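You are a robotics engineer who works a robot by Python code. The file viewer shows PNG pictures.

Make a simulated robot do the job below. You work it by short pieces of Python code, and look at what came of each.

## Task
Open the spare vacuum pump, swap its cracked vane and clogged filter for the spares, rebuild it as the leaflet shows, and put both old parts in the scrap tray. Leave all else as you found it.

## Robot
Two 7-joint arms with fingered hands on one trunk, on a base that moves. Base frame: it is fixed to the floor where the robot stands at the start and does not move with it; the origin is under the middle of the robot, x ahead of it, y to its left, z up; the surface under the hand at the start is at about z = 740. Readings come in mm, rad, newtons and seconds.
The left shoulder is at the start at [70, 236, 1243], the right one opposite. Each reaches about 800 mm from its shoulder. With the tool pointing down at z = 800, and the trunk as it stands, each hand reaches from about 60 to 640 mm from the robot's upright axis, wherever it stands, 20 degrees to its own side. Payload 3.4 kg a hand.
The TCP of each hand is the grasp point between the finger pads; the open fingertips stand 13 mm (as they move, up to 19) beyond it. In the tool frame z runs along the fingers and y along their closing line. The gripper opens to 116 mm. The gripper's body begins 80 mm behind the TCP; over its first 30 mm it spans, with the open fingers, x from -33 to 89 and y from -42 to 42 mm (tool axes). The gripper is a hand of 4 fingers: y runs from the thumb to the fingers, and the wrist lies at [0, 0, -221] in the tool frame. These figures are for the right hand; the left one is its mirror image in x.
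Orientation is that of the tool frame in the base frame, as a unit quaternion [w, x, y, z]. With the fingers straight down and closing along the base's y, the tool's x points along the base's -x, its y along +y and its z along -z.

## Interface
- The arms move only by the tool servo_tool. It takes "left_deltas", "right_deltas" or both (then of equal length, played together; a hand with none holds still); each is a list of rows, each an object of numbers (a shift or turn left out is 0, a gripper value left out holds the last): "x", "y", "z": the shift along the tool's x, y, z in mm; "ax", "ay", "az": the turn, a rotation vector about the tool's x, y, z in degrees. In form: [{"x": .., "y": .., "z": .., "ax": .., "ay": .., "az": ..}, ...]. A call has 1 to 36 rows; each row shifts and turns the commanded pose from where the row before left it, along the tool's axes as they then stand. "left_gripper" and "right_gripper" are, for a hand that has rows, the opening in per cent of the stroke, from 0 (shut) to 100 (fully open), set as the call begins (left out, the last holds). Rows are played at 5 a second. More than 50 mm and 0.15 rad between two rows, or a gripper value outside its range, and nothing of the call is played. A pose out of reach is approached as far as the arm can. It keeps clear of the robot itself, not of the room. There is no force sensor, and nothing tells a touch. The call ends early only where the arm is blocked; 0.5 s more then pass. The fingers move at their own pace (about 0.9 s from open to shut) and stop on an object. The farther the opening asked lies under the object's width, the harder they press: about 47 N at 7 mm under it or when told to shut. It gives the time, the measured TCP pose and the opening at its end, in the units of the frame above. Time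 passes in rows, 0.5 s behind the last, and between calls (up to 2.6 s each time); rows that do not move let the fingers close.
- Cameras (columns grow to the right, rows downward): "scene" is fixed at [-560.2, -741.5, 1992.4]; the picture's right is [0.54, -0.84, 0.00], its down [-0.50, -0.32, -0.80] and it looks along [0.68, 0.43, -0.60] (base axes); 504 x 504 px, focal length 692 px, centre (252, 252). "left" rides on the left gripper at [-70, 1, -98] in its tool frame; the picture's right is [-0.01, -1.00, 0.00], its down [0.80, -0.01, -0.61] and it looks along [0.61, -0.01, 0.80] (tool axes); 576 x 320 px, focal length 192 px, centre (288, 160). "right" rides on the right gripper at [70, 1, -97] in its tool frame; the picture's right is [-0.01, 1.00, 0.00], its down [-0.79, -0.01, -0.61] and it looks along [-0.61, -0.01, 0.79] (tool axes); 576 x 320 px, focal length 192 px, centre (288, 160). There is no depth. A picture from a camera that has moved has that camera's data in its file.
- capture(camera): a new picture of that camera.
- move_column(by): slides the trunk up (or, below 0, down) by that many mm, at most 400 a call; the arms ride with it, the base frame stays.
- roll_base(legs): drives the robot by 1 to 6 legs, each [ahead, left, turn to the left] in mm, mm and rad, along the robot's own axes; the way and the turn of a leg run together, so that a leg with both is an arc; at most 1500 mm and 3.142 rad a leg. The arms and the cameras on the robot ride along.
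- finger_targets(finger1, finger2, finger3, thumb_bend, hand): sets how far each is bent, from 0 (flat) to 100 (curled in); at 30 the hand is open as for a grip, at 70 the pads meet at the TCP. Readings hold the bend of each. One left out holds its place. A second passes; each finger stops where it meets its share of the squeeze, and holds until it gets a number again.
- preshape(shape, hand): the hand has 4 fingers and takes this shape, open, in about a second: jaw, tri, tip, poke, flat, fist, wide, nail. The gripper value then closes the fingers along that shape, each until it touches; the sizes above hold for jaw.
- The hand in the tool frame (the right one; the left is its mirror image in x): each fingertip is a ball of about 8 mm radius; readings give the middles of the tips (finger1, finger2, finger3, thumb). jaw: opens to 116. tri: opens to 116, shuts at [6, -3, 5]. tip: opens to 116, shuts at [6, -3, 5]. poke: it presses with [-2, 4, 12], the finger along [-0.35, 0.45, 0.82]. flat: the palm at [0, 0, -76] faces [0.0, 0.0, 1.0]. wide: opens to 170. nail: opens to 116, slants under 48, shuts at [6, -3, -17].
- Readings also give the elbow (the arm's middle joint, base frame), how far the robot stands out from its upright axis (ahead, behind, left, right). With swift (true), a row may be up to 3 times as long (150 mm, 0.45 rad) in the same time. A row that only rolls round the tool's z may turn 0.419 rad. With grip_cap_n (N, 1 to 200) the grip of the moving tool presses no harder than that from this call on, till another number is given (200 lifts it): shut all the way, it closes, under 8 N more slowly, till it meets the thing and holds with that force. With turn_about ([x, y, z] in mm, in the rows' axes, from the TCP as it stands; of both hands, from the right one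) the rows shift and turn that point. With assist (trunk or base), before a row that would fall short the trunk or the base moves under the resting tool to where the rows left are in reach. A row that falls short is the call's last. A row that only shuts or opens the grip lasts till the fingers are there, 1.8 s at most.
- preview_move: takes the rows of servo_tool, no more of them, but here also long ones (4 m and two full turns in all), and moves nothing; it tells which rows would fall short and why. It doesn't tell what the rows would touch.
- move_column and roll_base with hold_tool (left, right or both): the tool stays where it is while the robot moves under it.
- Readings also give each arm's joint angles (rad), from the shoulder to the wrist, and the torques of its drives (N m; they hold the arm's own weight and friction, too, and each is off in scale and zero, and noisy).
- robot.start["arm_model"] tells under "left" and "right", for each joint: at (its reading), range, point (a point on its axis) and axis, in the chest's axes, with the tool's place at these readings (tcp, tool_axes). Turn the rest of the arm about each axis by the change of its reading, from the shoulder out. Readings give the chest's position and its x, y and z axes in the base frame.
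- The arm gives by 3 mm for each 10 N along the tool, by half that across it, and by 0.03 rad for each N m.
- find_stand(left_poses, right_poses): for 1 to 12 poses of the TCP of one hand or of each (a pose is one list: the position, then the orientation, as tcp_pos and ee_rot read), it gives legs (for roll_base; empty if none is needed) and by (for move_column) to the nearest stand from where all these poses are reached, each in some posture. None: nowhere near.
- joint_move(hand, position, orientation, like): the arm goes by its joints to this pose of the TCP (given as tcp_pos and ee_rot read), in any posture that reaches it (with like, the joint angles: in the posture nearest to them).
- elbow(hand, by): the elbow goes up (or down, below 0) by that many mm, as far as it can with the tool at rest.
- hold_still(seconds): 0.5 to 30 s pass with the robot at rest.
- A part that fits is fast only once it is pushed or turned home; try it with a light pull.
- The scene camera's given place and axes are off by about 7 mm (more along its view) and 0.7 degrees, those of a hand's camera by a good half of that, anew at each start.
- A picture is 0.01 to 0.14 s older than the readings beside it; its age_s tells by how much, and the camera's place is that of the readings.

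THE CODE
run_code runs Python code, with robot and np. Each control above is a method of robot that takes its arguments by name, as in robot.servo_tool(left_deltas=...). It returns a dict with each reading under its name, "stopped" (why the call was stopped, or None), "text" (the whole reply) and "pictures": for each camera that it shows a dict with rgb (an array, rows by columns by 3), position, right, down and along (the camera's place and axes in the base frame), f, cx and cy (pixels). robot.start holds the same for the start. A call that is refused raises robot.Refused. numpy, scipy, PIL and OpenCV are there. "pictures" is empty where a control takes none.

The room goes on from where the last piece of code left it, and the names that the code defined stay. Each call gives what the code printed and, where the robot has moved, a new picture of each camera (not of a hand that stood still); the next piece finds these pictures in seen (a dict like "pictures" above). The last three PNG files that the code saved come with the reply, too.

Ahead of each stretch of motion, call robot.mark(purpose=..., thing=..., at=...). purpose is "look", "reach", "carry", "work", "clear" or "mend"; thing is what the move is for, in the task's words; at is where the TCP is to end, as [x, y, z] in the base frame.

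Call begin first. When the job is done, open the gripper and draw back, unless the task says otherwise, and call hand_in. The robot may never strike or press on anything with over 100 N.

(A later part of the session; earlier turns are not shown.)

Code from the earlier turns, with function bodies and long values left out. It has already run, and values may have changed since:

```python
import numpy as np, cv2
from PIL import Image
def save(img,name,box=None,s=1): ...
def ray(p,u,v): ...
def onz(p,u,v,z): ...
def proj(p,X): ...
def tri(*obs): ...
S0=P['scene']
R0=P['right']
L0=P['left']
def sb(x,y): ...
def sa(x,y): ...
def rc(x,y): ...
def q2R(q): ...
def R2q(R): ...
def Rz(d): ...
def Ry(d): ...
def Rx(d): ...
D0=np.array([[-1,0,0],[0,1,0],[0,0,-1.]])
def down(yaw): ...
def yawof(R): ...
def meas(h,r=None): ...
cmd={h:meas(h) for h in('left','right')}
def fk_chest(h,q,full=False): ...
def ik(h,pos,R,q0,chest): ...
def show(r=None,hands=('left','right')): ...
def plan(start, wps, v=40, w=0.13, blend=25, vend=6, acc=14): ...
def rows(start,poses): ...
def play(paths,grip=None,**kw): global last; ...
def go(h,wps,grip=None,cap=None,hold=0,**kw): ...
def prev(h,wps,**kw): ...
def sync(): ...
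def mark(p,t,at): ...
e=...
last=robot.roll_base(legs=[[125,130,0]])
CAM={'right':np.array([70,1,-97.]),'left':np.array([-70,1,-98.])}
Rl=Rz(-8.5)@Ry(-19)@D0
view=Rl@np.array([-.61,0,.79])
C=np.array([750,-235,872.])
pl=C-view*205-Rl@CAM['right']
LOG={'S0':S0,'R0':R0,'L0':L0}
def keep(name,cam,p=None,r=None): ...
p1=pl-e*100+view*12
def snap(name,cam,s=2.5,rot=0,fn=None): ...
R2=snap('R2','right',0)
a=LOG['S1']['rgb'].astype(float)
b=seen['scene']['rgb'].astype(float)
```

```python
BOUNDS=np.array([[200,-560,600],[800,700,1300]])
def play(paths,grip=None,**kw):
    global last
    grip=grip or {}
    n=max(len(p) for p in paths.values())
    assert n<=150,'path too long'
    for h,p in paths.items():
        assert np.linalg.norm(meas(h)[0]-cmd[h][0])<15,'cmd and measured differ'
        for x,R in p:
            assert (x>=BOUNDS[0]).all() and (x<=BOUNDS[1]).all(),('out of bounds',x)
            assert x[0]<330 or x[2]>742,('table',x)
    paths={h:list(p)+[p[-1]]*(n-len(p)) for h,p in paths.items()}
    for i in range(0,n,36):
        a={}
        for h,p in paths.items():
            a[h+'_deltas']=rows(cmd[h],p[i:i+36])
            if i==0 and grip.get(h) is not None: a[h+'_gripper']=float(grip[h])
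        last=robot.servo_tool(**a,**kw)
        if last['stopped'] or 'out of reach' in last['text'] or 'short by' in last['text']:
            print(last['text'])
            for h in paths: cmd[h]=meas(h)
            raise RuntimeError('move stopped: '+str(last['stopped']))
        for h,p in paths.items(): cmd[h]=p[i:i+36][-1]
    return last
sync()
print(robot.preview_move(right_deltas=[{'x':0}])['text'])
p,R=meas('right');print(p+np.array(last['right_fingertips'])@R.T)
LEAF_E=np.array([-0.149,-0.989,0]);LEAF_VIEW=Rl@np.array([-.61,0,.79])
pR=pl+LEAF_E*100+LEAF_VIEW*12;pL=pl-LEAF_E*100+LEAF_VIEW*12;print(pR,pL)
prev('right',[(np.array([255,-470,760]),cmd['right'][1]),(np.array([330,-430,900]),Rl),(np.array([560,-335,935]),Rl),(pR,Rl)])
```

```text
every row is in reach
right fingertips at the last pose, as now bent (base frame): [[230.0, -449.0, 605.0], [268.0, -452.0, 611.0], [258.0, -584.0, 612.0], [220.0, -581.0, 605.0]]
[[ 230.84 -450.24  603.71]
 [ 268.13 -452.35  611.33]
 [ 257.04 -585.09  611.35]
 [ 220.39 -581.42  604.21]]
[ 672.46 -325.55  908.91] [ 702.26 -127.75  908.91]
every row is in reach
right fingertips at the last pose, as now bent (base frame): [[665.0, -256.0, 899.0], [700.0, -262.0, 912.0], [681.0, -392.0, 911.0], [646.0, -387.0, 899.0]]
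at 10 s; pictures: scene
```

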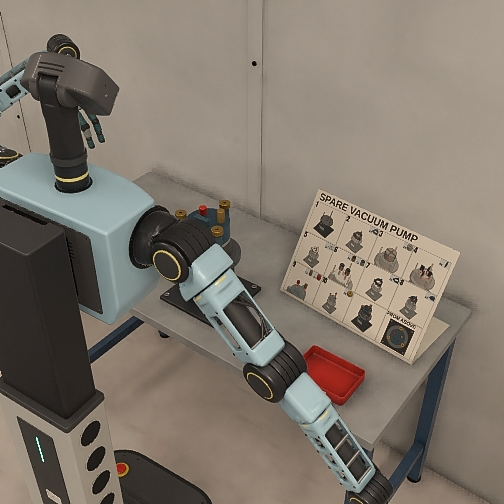

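```python
mark('mend','leaflet',pR)
go('right',[(np.array([255,-470,760]),cmd['right'][1]),(np.array([330,-430,900]),Rl),(np.array([560,-335,935]),Rl),(pR,Rl)]);show(hands=['right'])
R3=snap('R3','right',0)
save(np.rot90(R3['rgb'],2),'a.png',(150,20,430,320),4)
```

```text
right t 14.1 pos [ 670.  -323.7  908.9] yaw -8.4 z [ 0.32 -0.05 -0.95] err [-2.46  1.85 -0.01] [-0.1   0.08  0.11] w 115.7 jaw 
   q [-0.98  2.55 -0.08  1.46 -0.36  0.32  1.46] tau [12.16  4.19  2.08 -4.13  0.01 -0.34 -0.18] bend [30.0, 30.0, 30.0, 30.0]
at 14 s; pictures: scene, right, a.png
```

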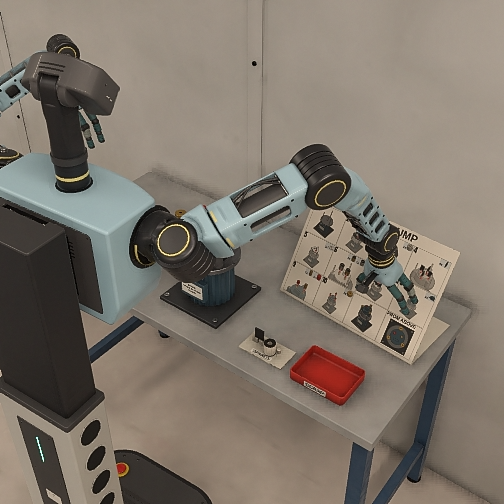

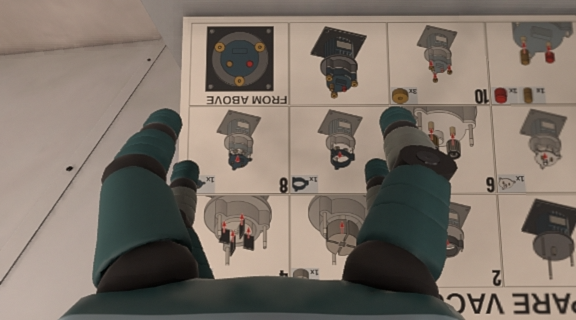

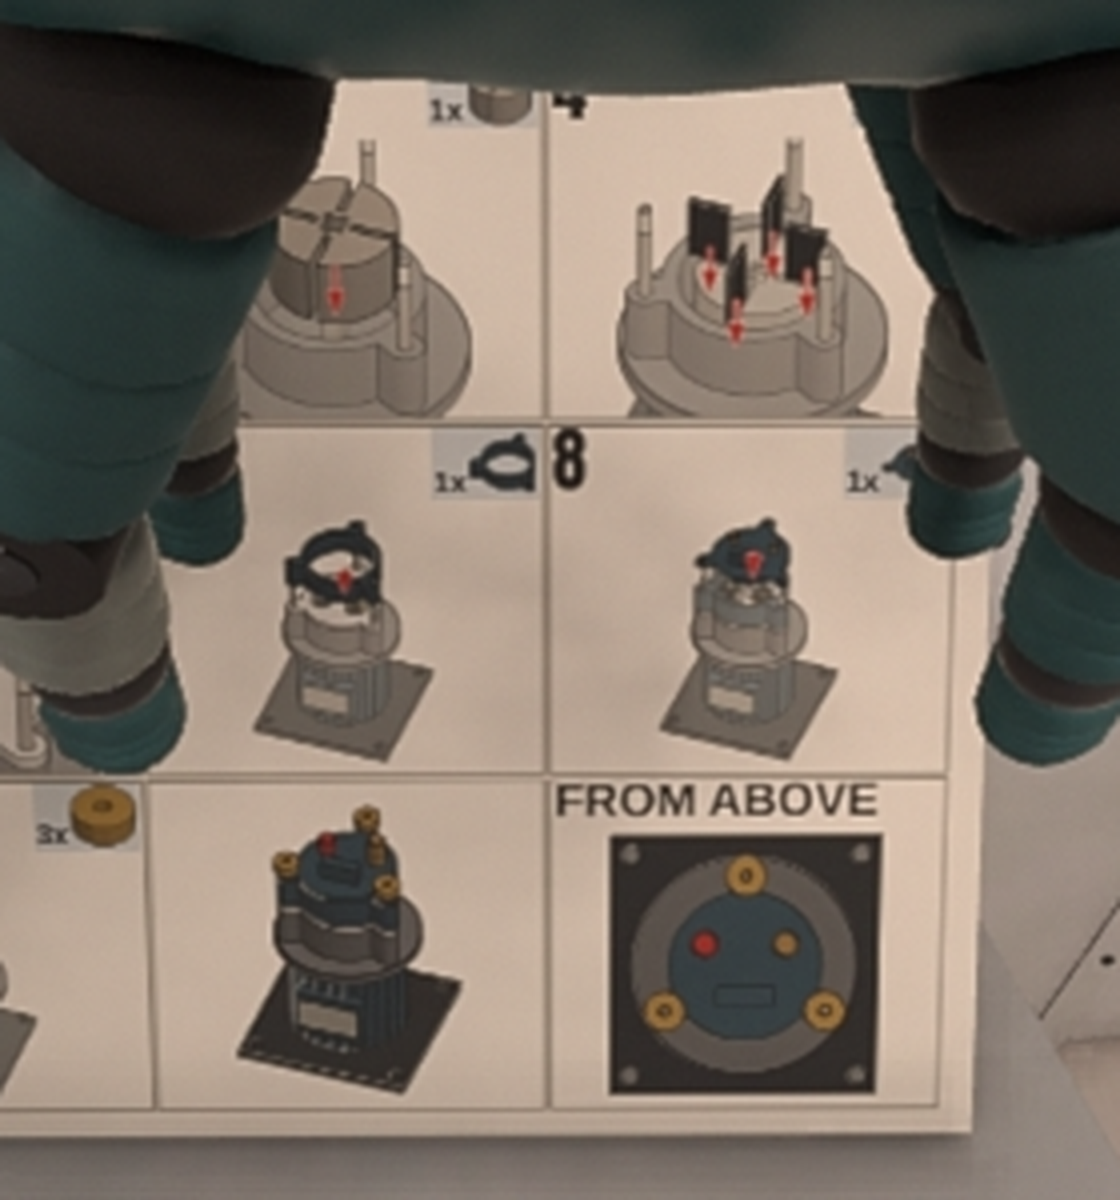

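```python
im=np.rot90(R3['rgb'],2)
save(im,'a.png',(0,20,200,320),4)
save(im,'b.png',(225,30,385,130),8)
print(last['text'])
prev('right',[(pL,Rl)])
```

```text
time: 14.1
left_tcp_pos: [540.9, 516.6, 1145.4]
left_ee_rot: [0.0, 0.0, 1.0, -0.001]
left_grip_width: 116.1
left_shape: jaw
left_bend: [30.0, 30.0, 30.0, 30.0]
left_fingertips: [[-18.8, 66.3, 4.9], [18.8, 65.8, 5.8], [18.8, -66.2, 4.5], [-18.9, -67.0, 5.3]]
left_joint angles: [1.311, 1.314, -0.88, 1.836, -1.517, 2.011, -1.059]
left_joint torques: [8.41, 1.49, 8.36, -0.51, 0.04, -0.01, 0.01]
left_elbow: [284.3, 625.1, 1236.6]
right_tcp_pos: [670.0, -323.7, 908.9]
right_ee_rot: [0.164, 0.072, 0.984, -0.013]
right_grip_width: 115.7
right_shape: jaw
right_bend: [30.0, 30.0, 30.0, 30.0]
right_fingertips: [[19.0, 65.7, 5.5], [-19.1, 66.5, 4.4], [-18.4, -66.7, 4.7], [19.1, -65.9, 5.4]]
right_joint angles: [-0.981, 2.55, -0.077, 1.456, -0.356, 0.323, 1.456]
right_joint torques: [12.16, 4.19, 2.08, -4.13, 0.01, -0.34, -0.18]
right_elbow: [398.7, -263.1, 1342.9]
right joints allow a turn about the tool's z of: [1.571, -4.887]
trunk travel left (down, up): [-750.0, 190.0]
robot x, y, heading: [128.6, 126.5, 0.005]
stands out: [585.0, 263.0, 563.0, 535.0]
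chest position: [127.1, 129.5, 1242.6]
chest axes: [[1.0, 0.0026, -0.0026], [-0.0026, 1.0, -0.0002], [0.0026, 0.0002, 1.0]]
right hand would fall short: row 7 (row 7: joint 1, 2 at its end (1 is at the shoulder); short by 13.0 mm and 0.0 rad; another posture of the arm reaches the last pose; with assist the robot looks for a place from which the rows are in reach)
right fingertips at the last pose, as now bent (base frame): [[694.0, -59.0, 899.0], [729.0, -64.0, 912.0], [710.0, -194.0, 912.0], [675.0, -189.0, 899.0]]
at 14 s; pictures: scene, a.png, b.png
```

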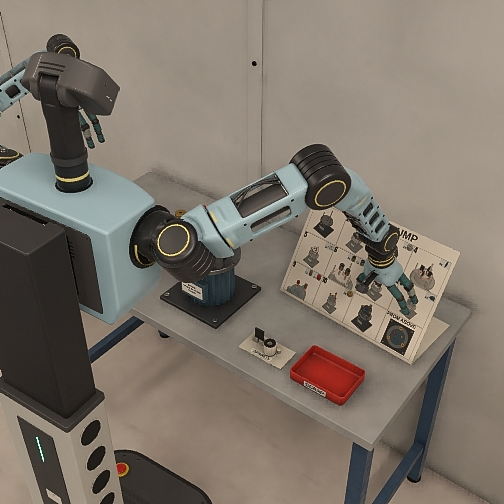

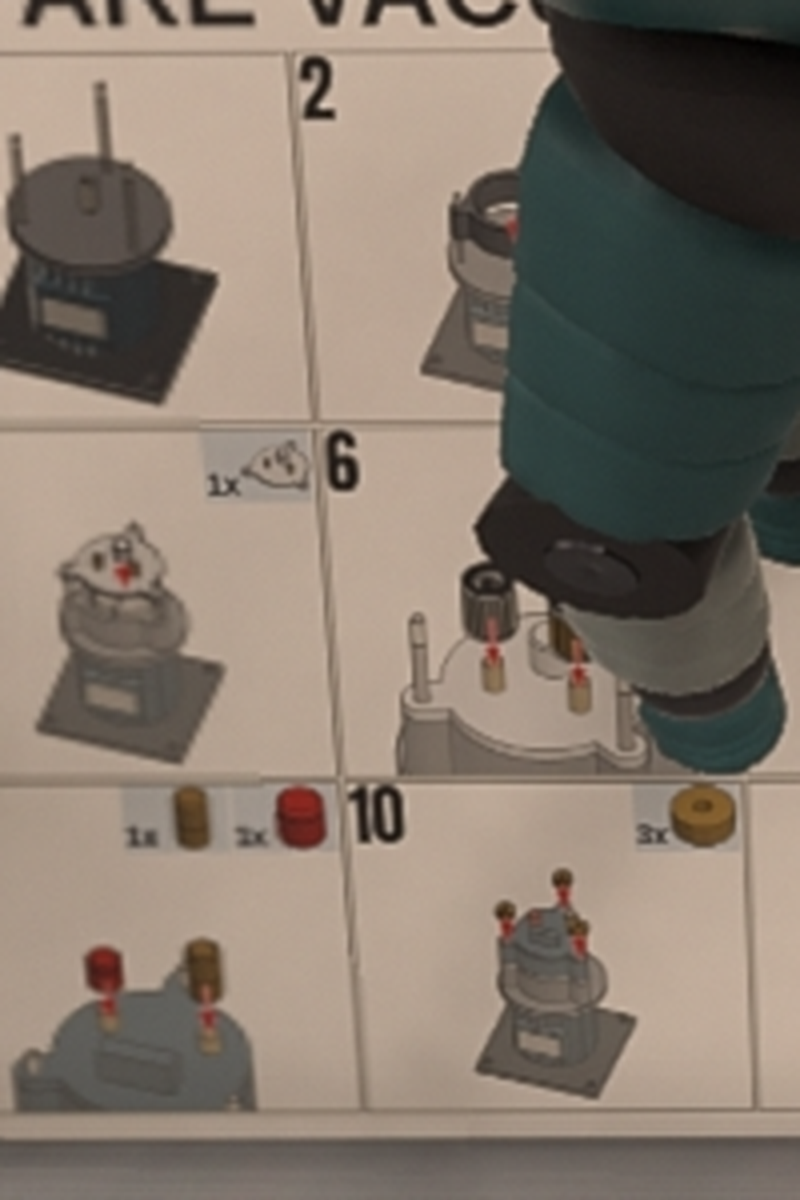

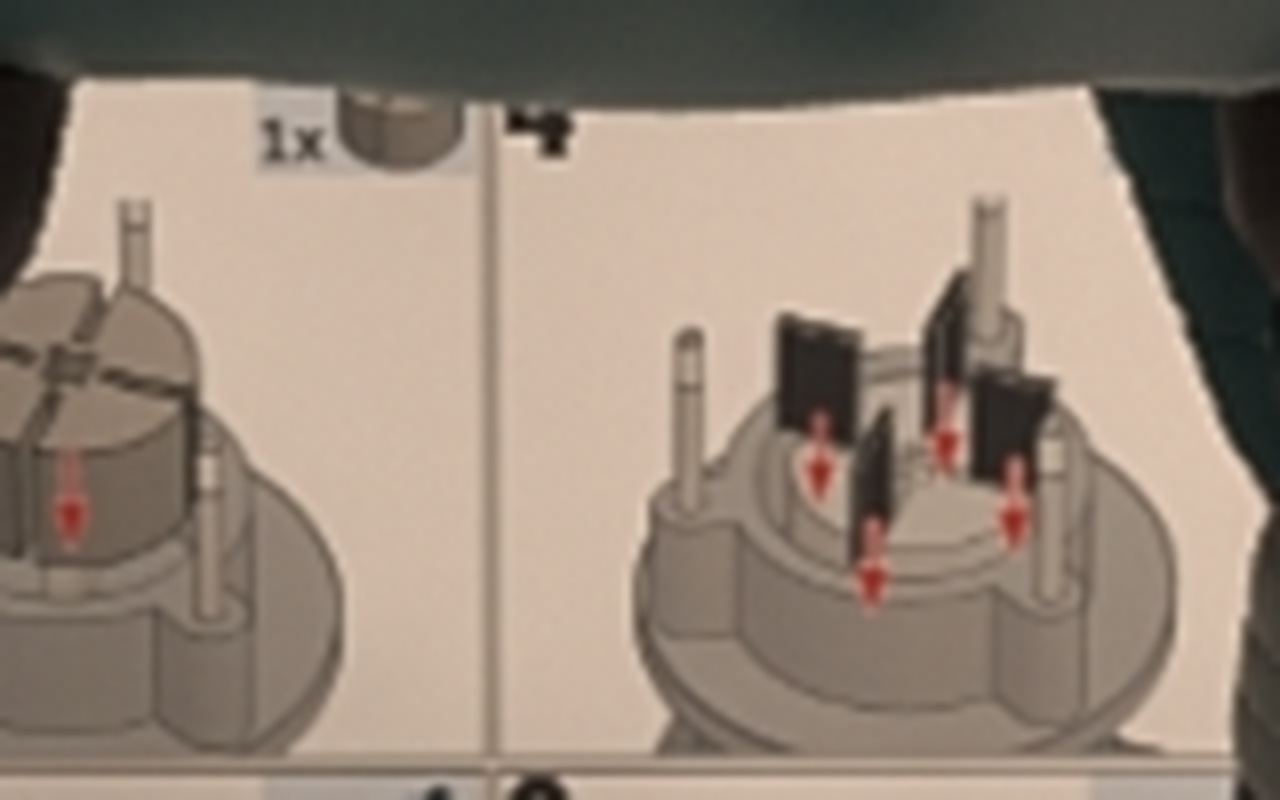

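```python
mark('mend','leaflet',meas('right')[0])
last=robot.elbow(hand='right',by=-130);show(hands=['right']);print(last['right_elbow'])
p,R=meas('right');print(p+np.array(last['right_fingertips'])@R.T)
print(robot.preview_move(right_deltas=[{'x':0}])['text'])
prev('right',[(pL,Rl)])
```

```text
right t 15.6 pos [ 670.7 -323.7  908.6] yaw -8.4 z [ 0.32 -0.05 -0.95] err [-1.76  1.85 -0.31] [-0.1   0.08  0.11] w 115.7 jaw 
   q [-1.11  2.13  0.47  1.45 -1.36  0.63  2.02] tau [10.75  5.12  5.7  -2.51 -0.01 -0.31 -0.18] bend [30.0, 30.0, 30.0, 30.0]
[347.3, -332.1, 1287.7]
[[ 664.27 -256.36  897.1 ]
 [ 699.69 -260.75  910.5 ]
 [ 679.7  -392.44  910.26]
 [ 644.94 -386.54  897.42]]
every row is in reach
right fingertips at the last pose, as now bent (base frame): [[665.0, -256.0, 899.0], [700.0, -262.0, 912.0], [681.0, -392.0, 911.0], [646.0, -387.0, 899.0]]
right hand would fall short: row 7 (row 7: joint 1, 2 at its end (1 is at the shoulder); short by 13.0 mm and 0.0 rad; another posture of the arm reaches the last pose; with assist the robot looks for a place from which the rows are in reach)
right fingertips at the last pose, as now bent (base frame): [[694.0, -59.0, 899.0], [729.0, -64.0, 912.0], [710.0, -194.0, 912.0], [675.0, -189.0, 899.0]]
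at 16 s; pictures: scene
```

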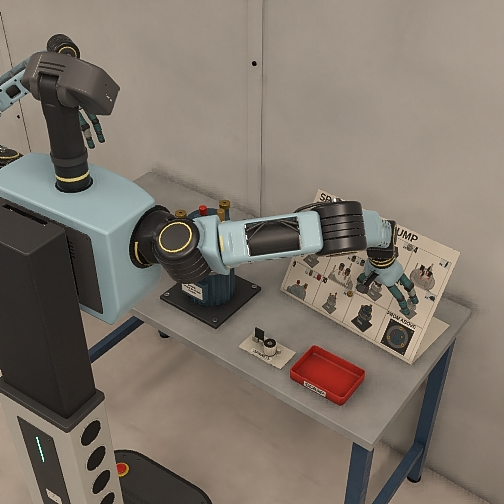

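```python
chest=np.array(last['chest position'])
q0=np.array(last['right_joint angles'])
pa=np.array([540,-370,1000.]);pb=np.array([540,-230,1010.])
qa,err=ik('right',pa,Rl,q0,chest);print(qa,err)
qb,err=ik('right',pb,Rl,np.array([1.4,0.9,-1.6,1.9,-1.8,1.4,2.3]),chest);print(qb,err)
for t in np.linspace(0,1,9):
    p,R,pts=fk_chest('right',qa*(1-t)+qb*t,True);print(p+chest,R[:,2],pts[3]+chest)
prev('right',[(pa,Rl)])
```

```text
[-1.04  1.33  1.02  1.94 -1.8   1.27  1.89] 0.0023203742598005813
[ 1.46  1.61 -1.55  2.27 -1.87  1.28  2.43] 0.00129448668393871
[ 540. -370. 1000.] [ 0.32 -0.05 -0.95] [ 164.57 -379.64 1208.22]
[ 557.19 -322.82  994.22] [ 0.33  0.01 -0.94] [ 184.17 -379.69 1199.15]
[ 568.77 -282.91  995.1 ] [ 0.33  0.04 -0.94] [ 203.   -379.52 1198.13]
[ 574.13 -253.45  999.18] [ 0.33  0.05 -0.94] [ 218.26 -379.41 1203.67]
[ 573.98 -235.45 1004.01] [ 0.33  0.04 -0.94] [ 228.04 -379.57 1213.4 ]
[ 569.45 -227.7  1008.17] [ 0.33  0.01 -0.94] [ 231.51 -380.1  1224.58]
[ 561.6  -227.12 1010.89] [ 0.33 -0.02 -0.94] [ 229.   -380.93 1234.41]
[ 551.39 -229.44 1011.63] [ 0.33 -0.04 -0.94] [ 221.88 -381.89 1240.53]
[ 540. -230. 1010.] [ 0.32 -0.05 -0.95] [ 212.33 -382.72 1241.29]
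every row is in reach
right fingertips at the last pose, as now bent (base frame): [[533.0, -301.0, 990.0], [568.0, -307.0, 1002.0], [549.0, -437.0, 1002.0], [513.0, -432.0, 990.0]]
at 16 s; pictures: scene
```

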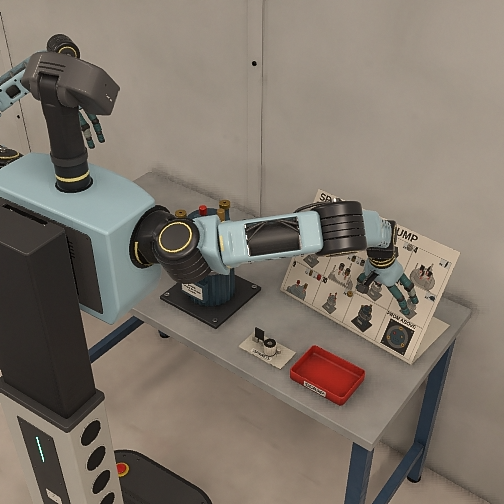

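```python
mark('mend','leaflet',pb)
go('right',[(pa,Rl)]);show(hands=['right'])
last=robot.joint_move(hand='right',position=pb.tolist(),orientation=R2q(Rl),like=qb.tolist());cmd['right']=(pb,Rl);show(hands=['right'])
pL2=pL+np.array([5,0,15.])
mark('look','leaflet',pL2)
go('right',[(pL2,Rl)]);show(hands=['right'])
R4=snap('R4','right',0)
im=np.rot90(R4['rgb'],2)
save(im,'a.png',(150,20,430,320),4)
save(im,'b.png',(270,120,400,250),8)
```

```text
right t 18.4 pos [ 538.9 -369.9 1000.8] yaw -8.4 z [ 0.32 -0.05 -0.95] err [-1.1  0.1  0.8] [-0.1   0.08  0.11] w 115.7 jaw 
   q [-0.5   1.14  0.66  1.95 -1.96  1.49  1.81] tau [ 4.33  9.5   6.88  1.83 -0.08 -0.16 -0.1 ] bend [30.0, 30.0, 30.0, 30.0]
right t 21.8 pos [ 539.6 -229.3 1009.6] yaw -8.3 z [ 0.32 -0.05 -0.95] err [-0.4  0.7 -0.4] [0.   0.19 0.24] w 115.7 jaw 
   q [ 0.95  1.64 -1.04  2.28 -1.84  1.26  2.42] tau [ 5.13  5.13  6.82 -0.01 -0.24 -0.08 -0.19] bend [30.0, 30.0, 30.0, 30.0]
right t 24.6 pos [ 707.7 -129.5  922.7] yaw -8.4 z [ 0.32 -0.05 -0.95] err [ 0.44 -1.75 -1.21] [-0.09  0.2   0.11] w 115.7 jaw 
   q [ 1.01  0.81 -1.13  1.55 -2.19  1.36  2.4 ] tau [12.3   2.38  7.09  1.8  -0.18 -0.09 -0.18] bend [30.0, 30.0, 30.0, 30.0]
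at 25 s; pictures: scene, right, a.png, b.png
```

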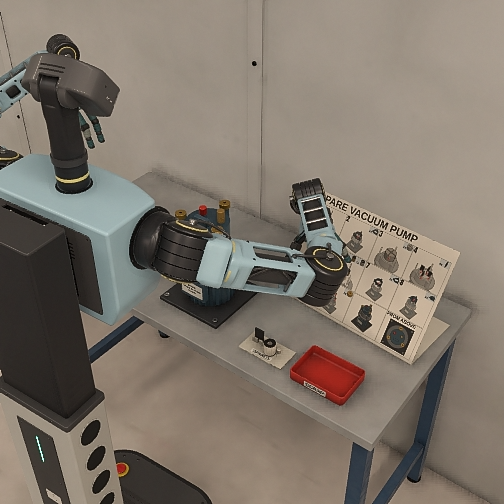

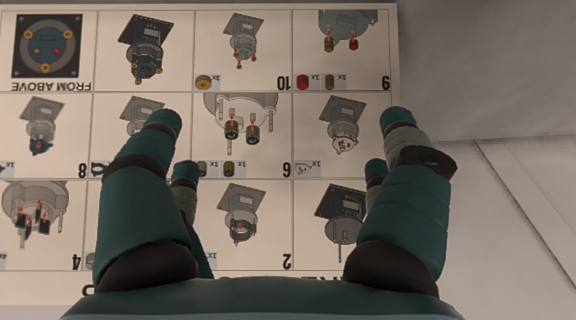

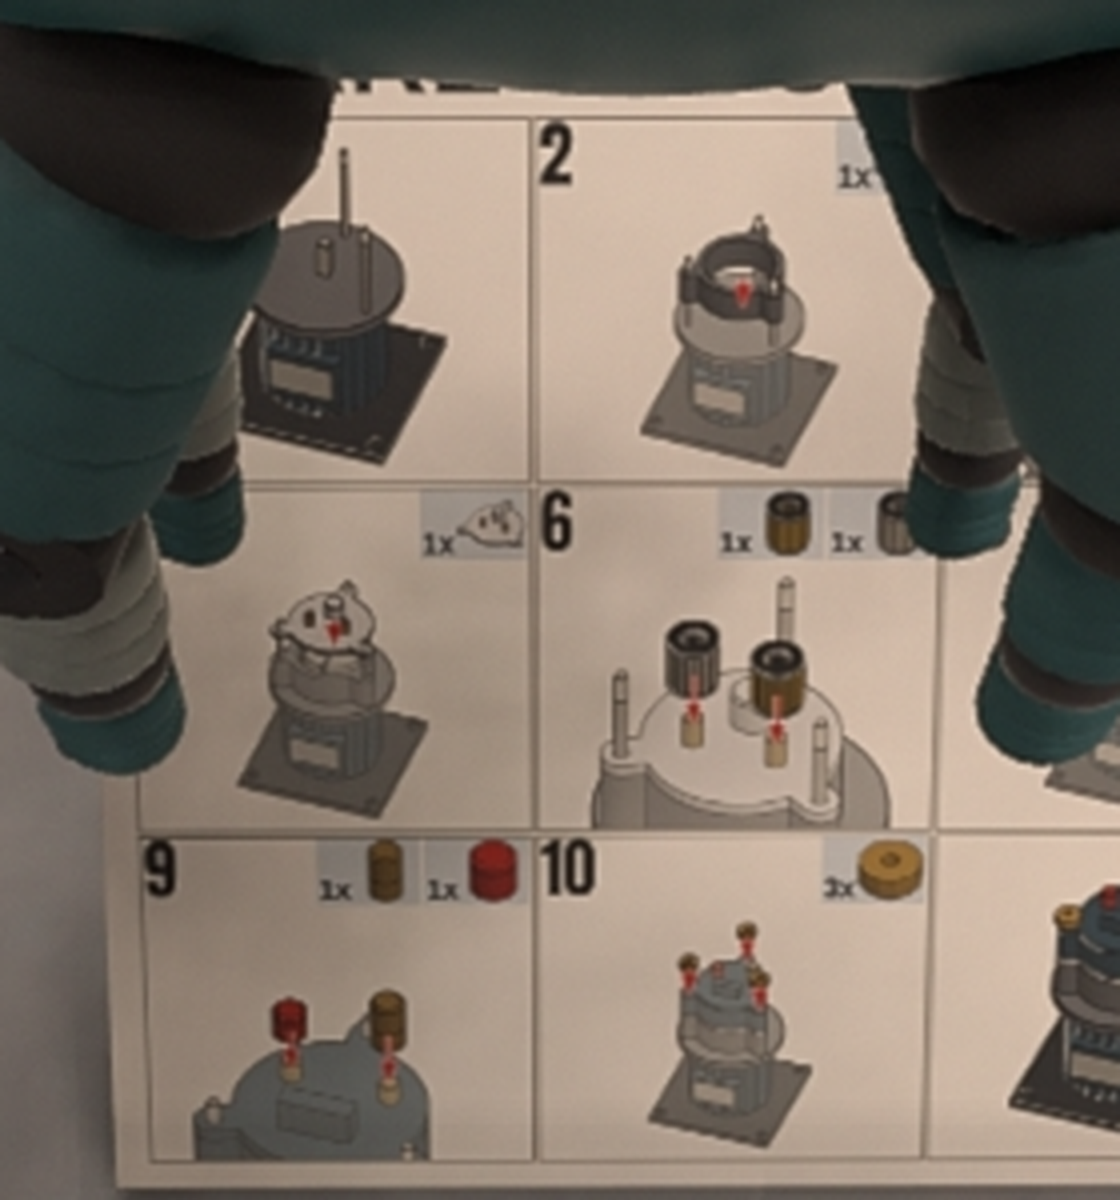

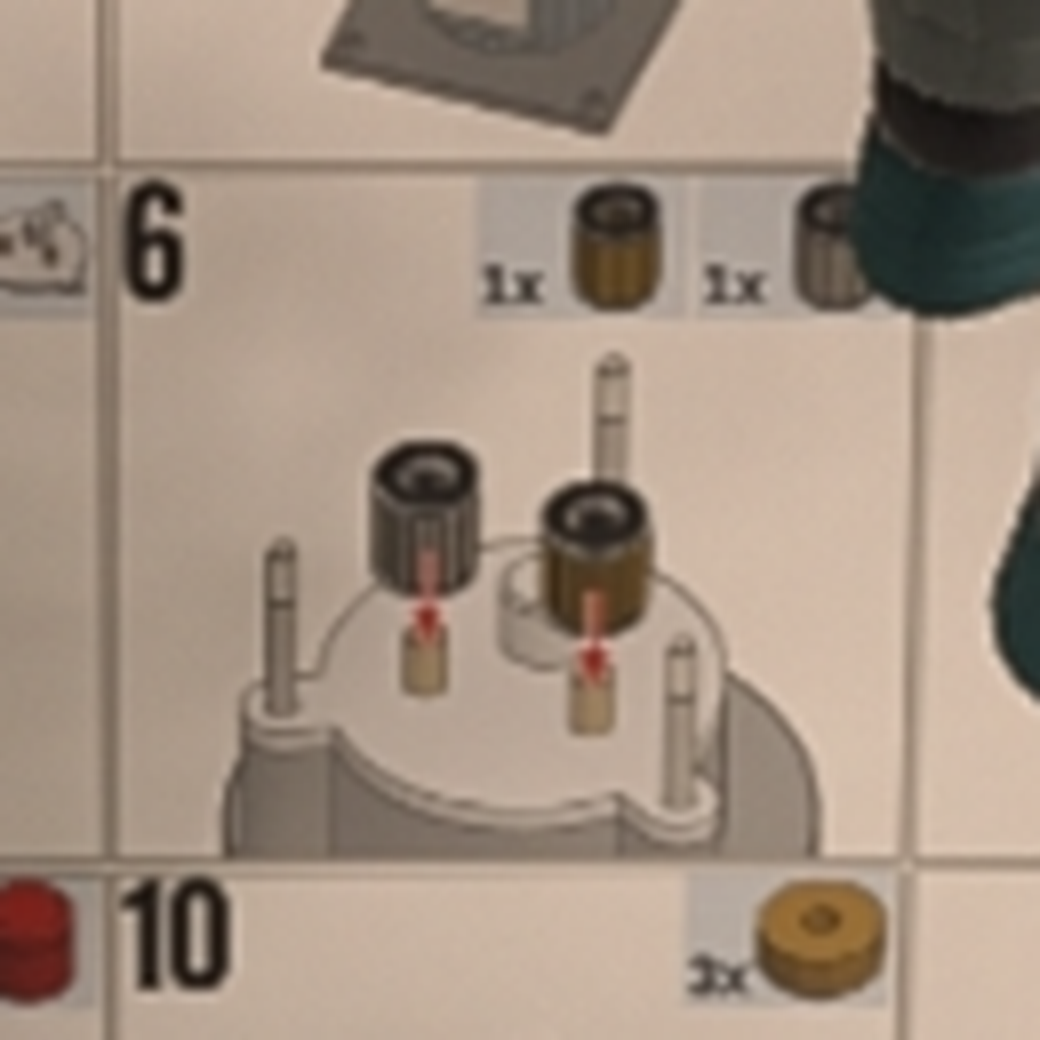

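```python
im=np.rot90(R4['rgb'],2)
save(im,'a.png',(300,235,380,315),10)
save(R0['rgb'],'b.png',(370,0,576,170),6)
print(tri((R0,442.5,149),(LOG['R1'],369.5,58)))
print(tri(rc(1095,188),(LOG['L1'],562,72)))
print(tri(rc(1348,205),(LOG['L1'],562,72)))
print(tri(rc(1212,302),(LOG['R1'],417,2)))
save(np.vstack([LOG['R1']['rgb'][:100,270:470],LOG['L1']['rgb'][20:120,376:576]]),'c.png',None,5)
```

```text
(array([ 654.66,  134.45, 1002.35]), [array([-2.32,  1.18]), array([ 2.63, -2.41])])
(array([556.8 , 123.95, 947.24]), [array([ 2.94, -5.  ]), array([ 5.41, -4.74])])
(array([ 560.4 ,  202.45, 1003.65]), [array([-1.67,  1.96]), array([-2.1 ,  1.99])])
(array([ 608.35,  166.55, 1003.63]), [array([-2.84,  1.06]), array([ 3.37, -2.87])])
at 25 s; pictures: a.png, b.png, c.png
```

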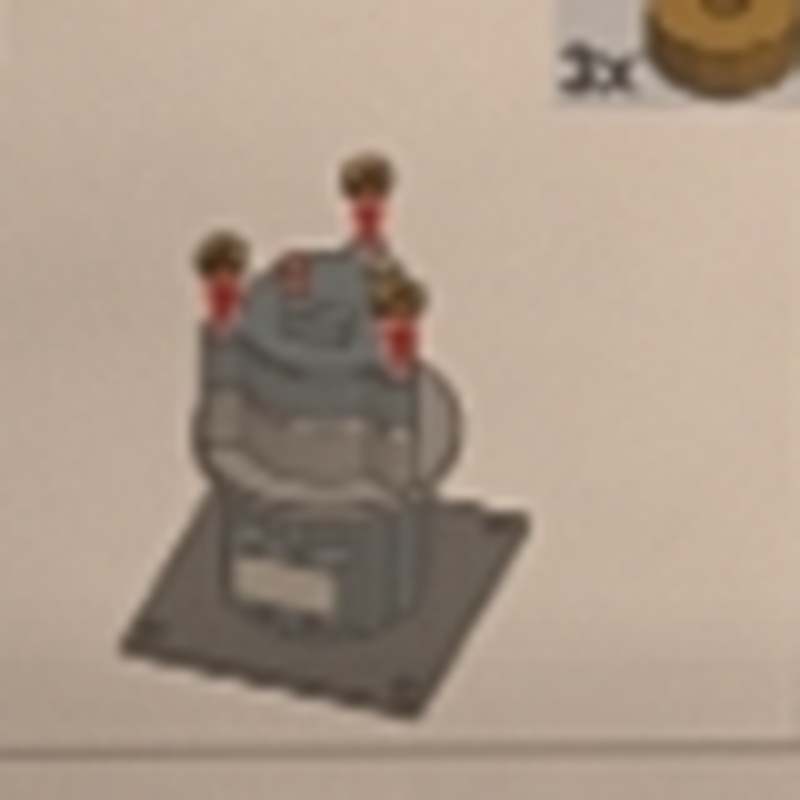

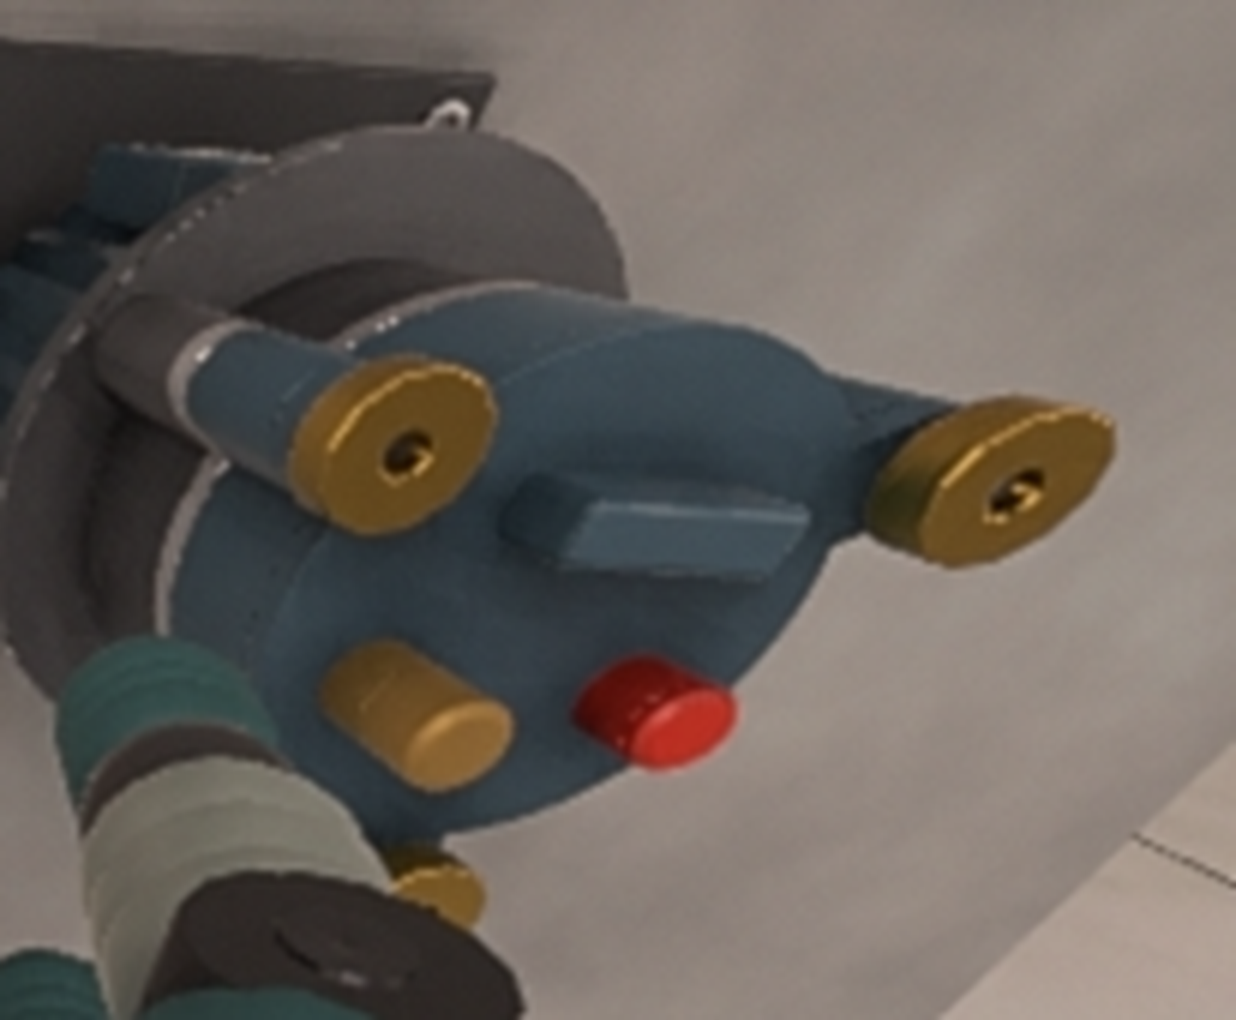

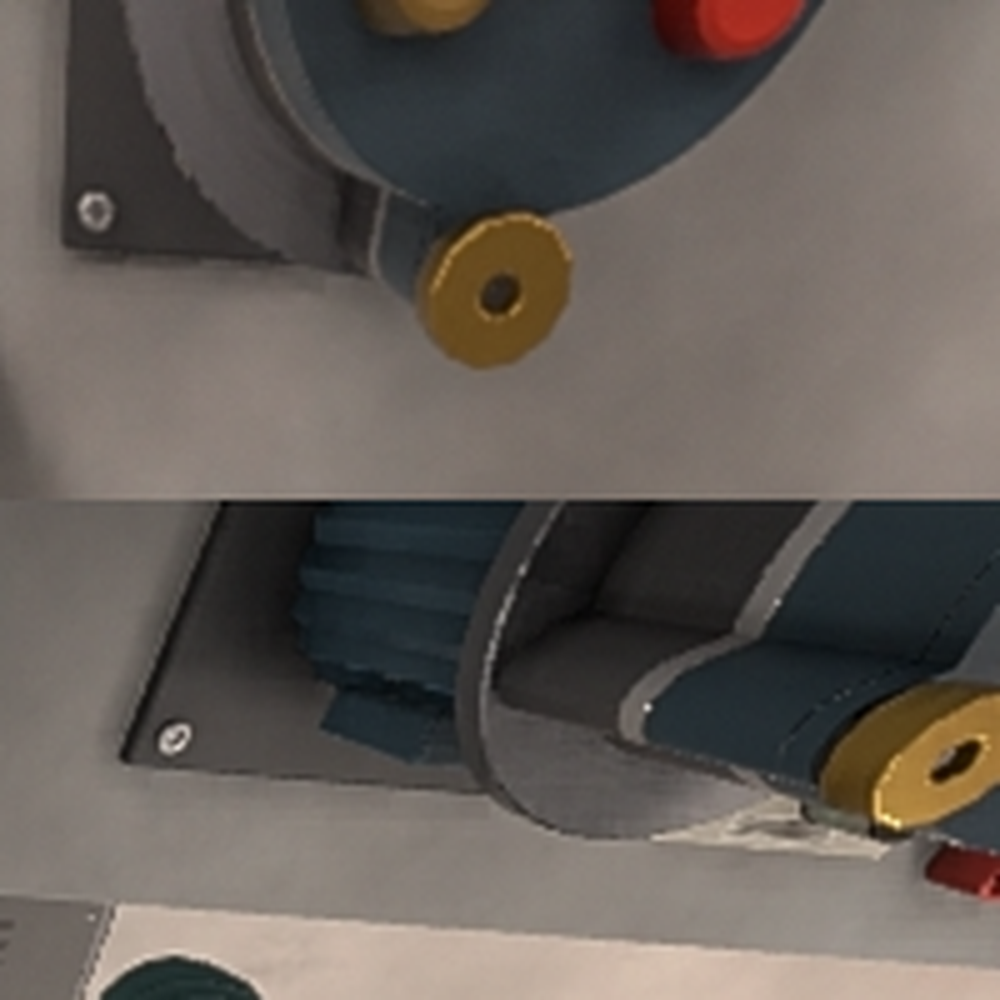

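```python
def both(wl,wr,gl=None,gr=None,cap=None,**kw):
    return play({'left':plan(cmd['left'],wl,**kw),'right':plan(cmd['right'],wr,**kw)},{'left':gl,'right':gr},**({'grip_cap_n':cap} if cap else {}))
RobsL=Rx(-25)@down(90);print(RobsL[:,2],RobsL@np.array([.61,0,.8]))
wl=[(np.array([570,330,1050.]),RobsL)]
wr=[(np.array([625,-75,1050.]),Ry(-6)@down(0)),(np.array([552,70,1085.]),down(0))]
prev('left',wl);prev('right',wr)
```

```text
[ 0.   -0.42 -0.91] [-0.   -0.89 -0.47]
every row is in reach
left fingertips at the last pose, as now bent (base frame): [[502.0, 346.0, 1037.0], [503.0, 312.0, 1053.0], [635.0, 312.0, 1053.0], [634.0, 347.0, 1037.0]]
every row is in reach
right fingertips at the last pose, as now bent (base frame): [[533.0, 136.0, 1080.0], [571.0, 136.0, 1080.0], [571.0, 4.0, 1080.0], [533.0, 4.0, 1080.0]]
at 25 s; pictures: scene
```

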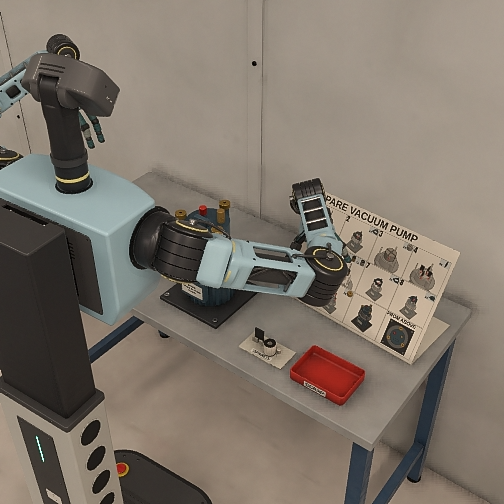

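```python
mark('reach','thumb nut',[552,70,1085])
both(wl,wr);show()
L5=snap('L5','left',0);R5=snap('R5','right',0)
save(R5['rgb'],'a.png',(200,0,500,200),4.5)
save(L5['rgb'],'b.png',(140,40,440,290),4.5)
```

```text
left t 28.6 pos [ 568.8  331.7 1050.7] yaw 90.0 z [-0.   -0.42 -0.91] err [-1.2  1.7  0.7] [ 0.27  0.08 -0.02] w 116.1 jaw 
   q [ 1.11  1.12 -1.    1.93 -1.39  1.48  0.76] tau [10.05  2.41  8.96  0.67  0.39 -0.38  0.02] bend [30.0, 30.0, 30.0, 30.0]
right t 28.6 pos [ 551.4   71.6 1085.6] yaw -0.1 z [ 0.  0. -1.] err [-0.6  1.6  0.6] [ 0.11 -0.   -0.11] w 115.7 jaw 
   q [ 1.56  0.5  -1.36  1.82 -1.53  1.77  2.9 ] tau [11.64  0.58  6.76 -0.54 -0.03  0.03 -0.15] bend [30.0, 30.0, 30.0, 30.0]
at 29 s; pictures: scene, right, left, a.png, b.png
```

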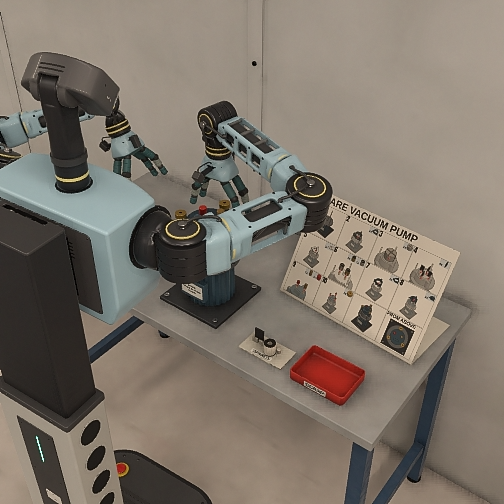

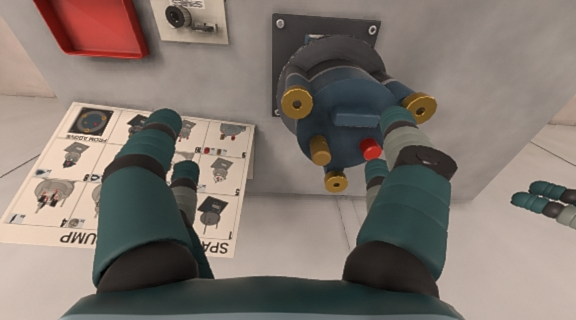

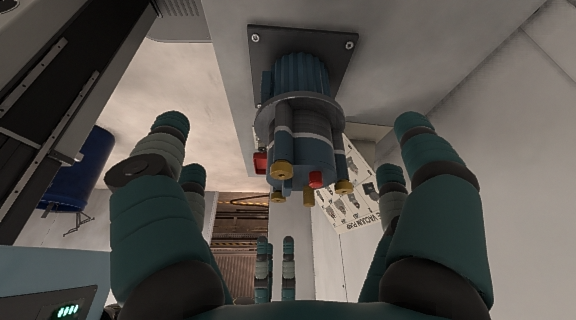

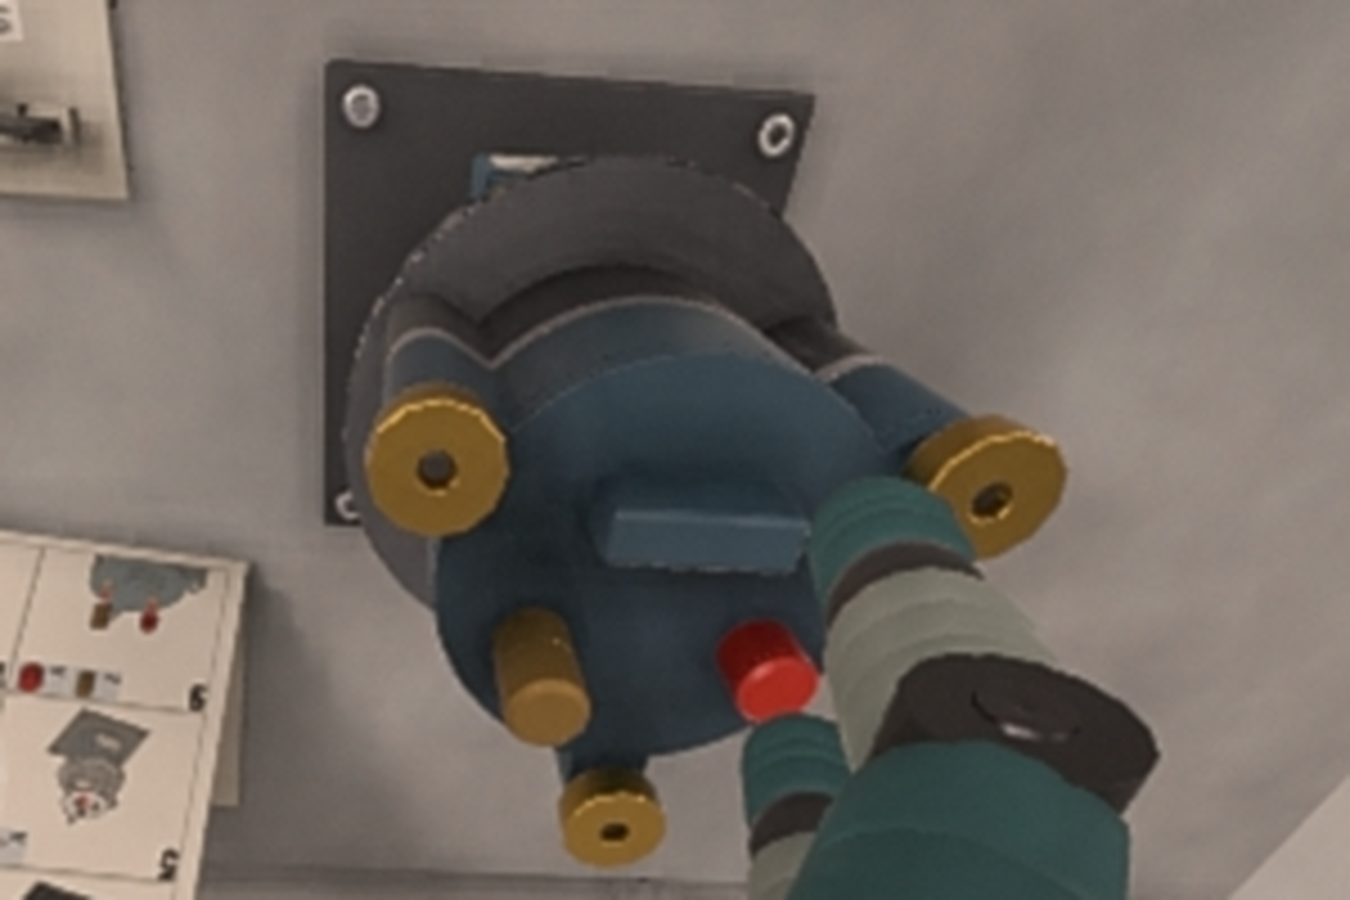

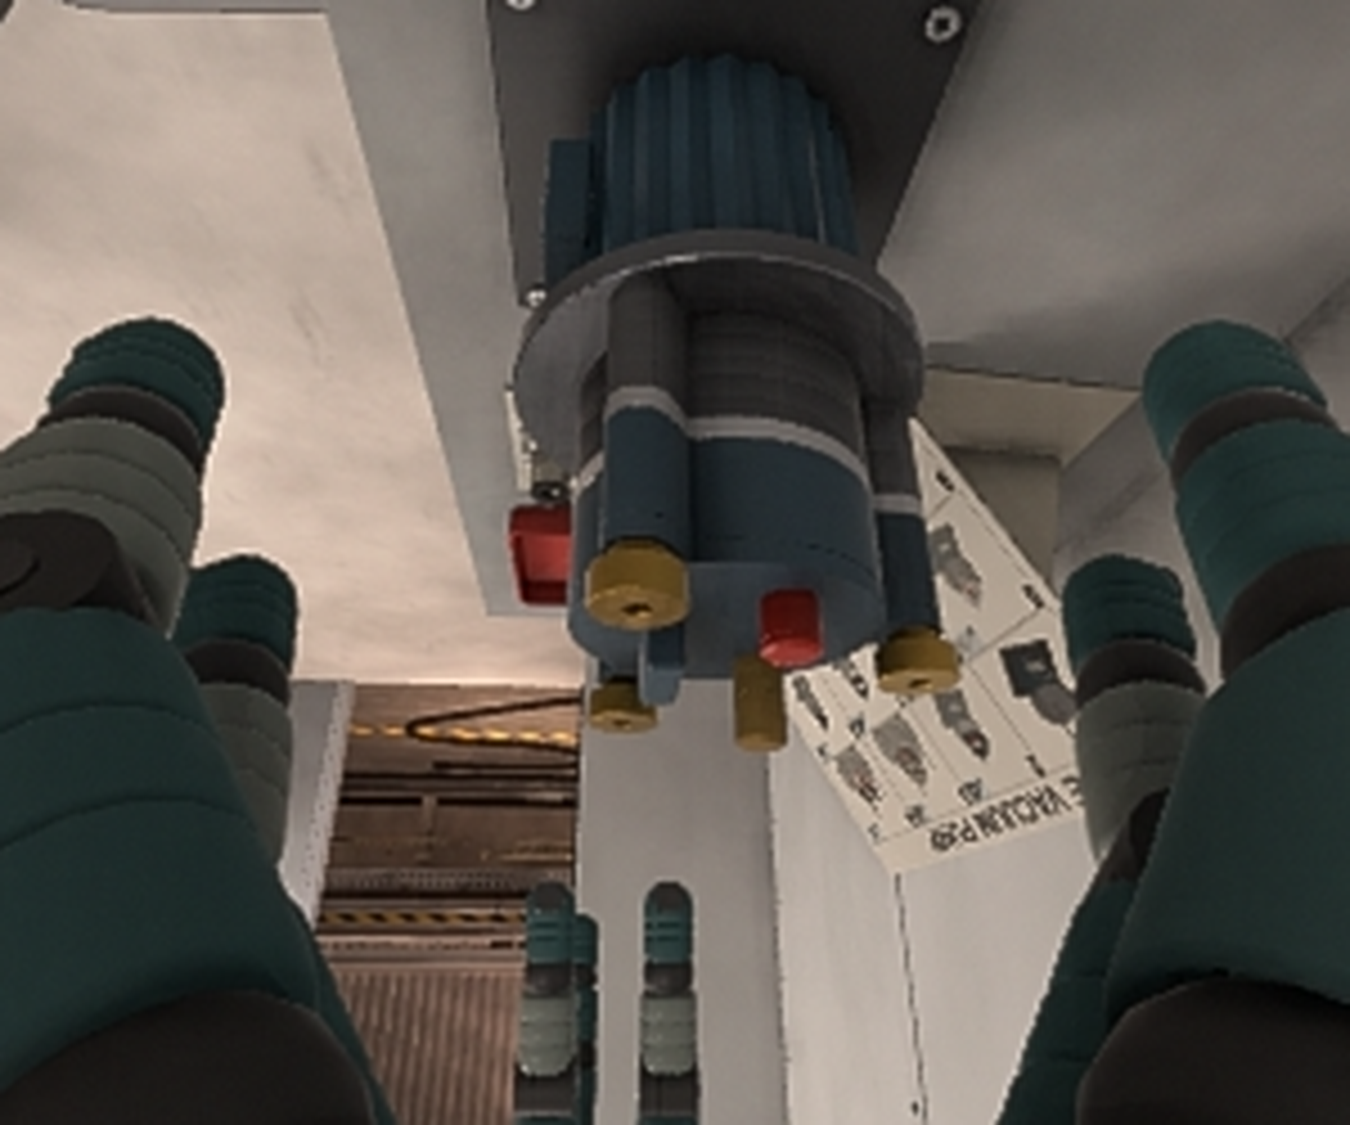

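```python
def crop(p,u,v,r=20,s=8,marks=(),curves=(),gain=1.0,gamma=1.0,ry=None):
    ry=ry or r
    u0,v0=int(round(u))-r,int(round(v))-ry
    M=np.array([[s,0,-s*u0],[0,s,-s*v0]],float)   # pixel index (u,v) -> s*(u-u0)
    img=255*np.clip(gain*p['rgb']/255.,0,1)**gamma
    im=cv2.warpAffine(img.astype(np.uint8),M,(int(2*r*s),int(2*ry*s)),flags=cv2.INTER_CUBIC)
    for c in curves:
        c=np.asarray(c);pts=((c-[u0,v0])*s)
        for x,y in pts:
            if 0<=x<im.shape[1] and 0<=y<im.shape[0]: cv2.circle(im,(int(x*8),int(y*8)),8,(0,255,0),-1,cv2.LINE_AA,3)
    for x,y in marks:
        cv2.drawMarker(im,(int(round((x-u0)*s)),int(round((y-v0)*s))),(0,255,255),cv2.MARKER_CROSS,9,1)
    st=10 if s>=5 else 20
    for k in range(-(-u0//st)*st,u0+2*r,st):
        x=int((k-u0)*s);cv2.line(im,(x,0),(x,7),(255,255,0),1);cv2.putText(im,str(k),(x-12,19),0,.38,(255,255,0),1)
    for k in range(-(-v0//st)*st,v0+2*ry,st):
        y=int((k-v0)*s);cv2.line(im,(0,y),(7,y),(255,255,0),1);cv2.putText(im,str(k),(8,y+4),0,.38,(255,255,0),1)
    return im
def mont(ims,n,fn):
    H=max(i.shape[0] for i in ims);W=max(i.shape[1] for i in ims)
    out=np.zeros((H*(-(-len(ims)//n)),W*n,3),np.uint8)
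    for k,i in enumerate(ims): out[k//n*H:k//n*H+i.shape[0],k%n*W:k%n*W+i.shape[1]]=i
    Image.fromarray(out).save(fn)
def ballc(p,X,r=8,n=40):
    d=X-p['position'];d/=np.linalg.norm(d);a=np.cross(d,[0.3,0.5,1]);a/=np.linalg.norm(a);b=np.cross(d,a)
    t=np.linspace(0,2*np.pi,n,endpoint=False)[:,None];return proj(p,X+r*(np.cos(t)*a+np.sin(t)*b))
ims=[]
for p in (R5,L5):
    for t in p['tips']:
        X=p['tcp']+p['R']@t;ims.append(crop(p,*proj(p,X),r=28,s=6,curves=[ballc(p,X)],gain=1.6))
mont(ims,4,'a.png')
for k in ('R0','R1','R3','R4','R5','L0','L1','L5'):
    p=LOG[k];print(k,p['R'].T@(p['position']-p['tcp']),1000*p['R'].T@p['along'],1000*p['R'].T@p['right'],p['f'])
```

```text
R0 [ 70.3    0.7  -97.76] [-606.99   -6.21  794.6 ] [ -10.9  1000.     -0.42] 192.1
R1 [ 69.39  -0.25 -96.22] [-606.07   -6.12  795.31] [ -9.31 999.99   0.57] 192.1
R3 [ 70.31  -0.25 -97.49] [-605.66   -5.54  795.67] [ -8.95 999.94   0.15] 192.1
R4 [ 68.22   1.04 -97.74] [-606.93   -4.25  794.8 ] [  -8.71 1000.03   -1.48] 192.1
R5 [ 69.5   -0.24 -97.1 ] [-607.91   -7.67  794.09] [ -8.9  999.92   2.8 ] 192.1
L0 [-68.9   -0.39 -97.2 ] [607.4   -4.71 794.41] [   -9.1 -1000.      0.9] 192.1
L1 [-70.51  -0.37 -97.38] [606.35  -3.9  795.18] [  -9.2  -999.95    2.15] 192.1
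L5 [-69.81   1.61 -95.35] [607.32  -5.91 794.46] [ -10.33 -999.9     0.44] 192.1
at 29 s; pictures: a.png
```

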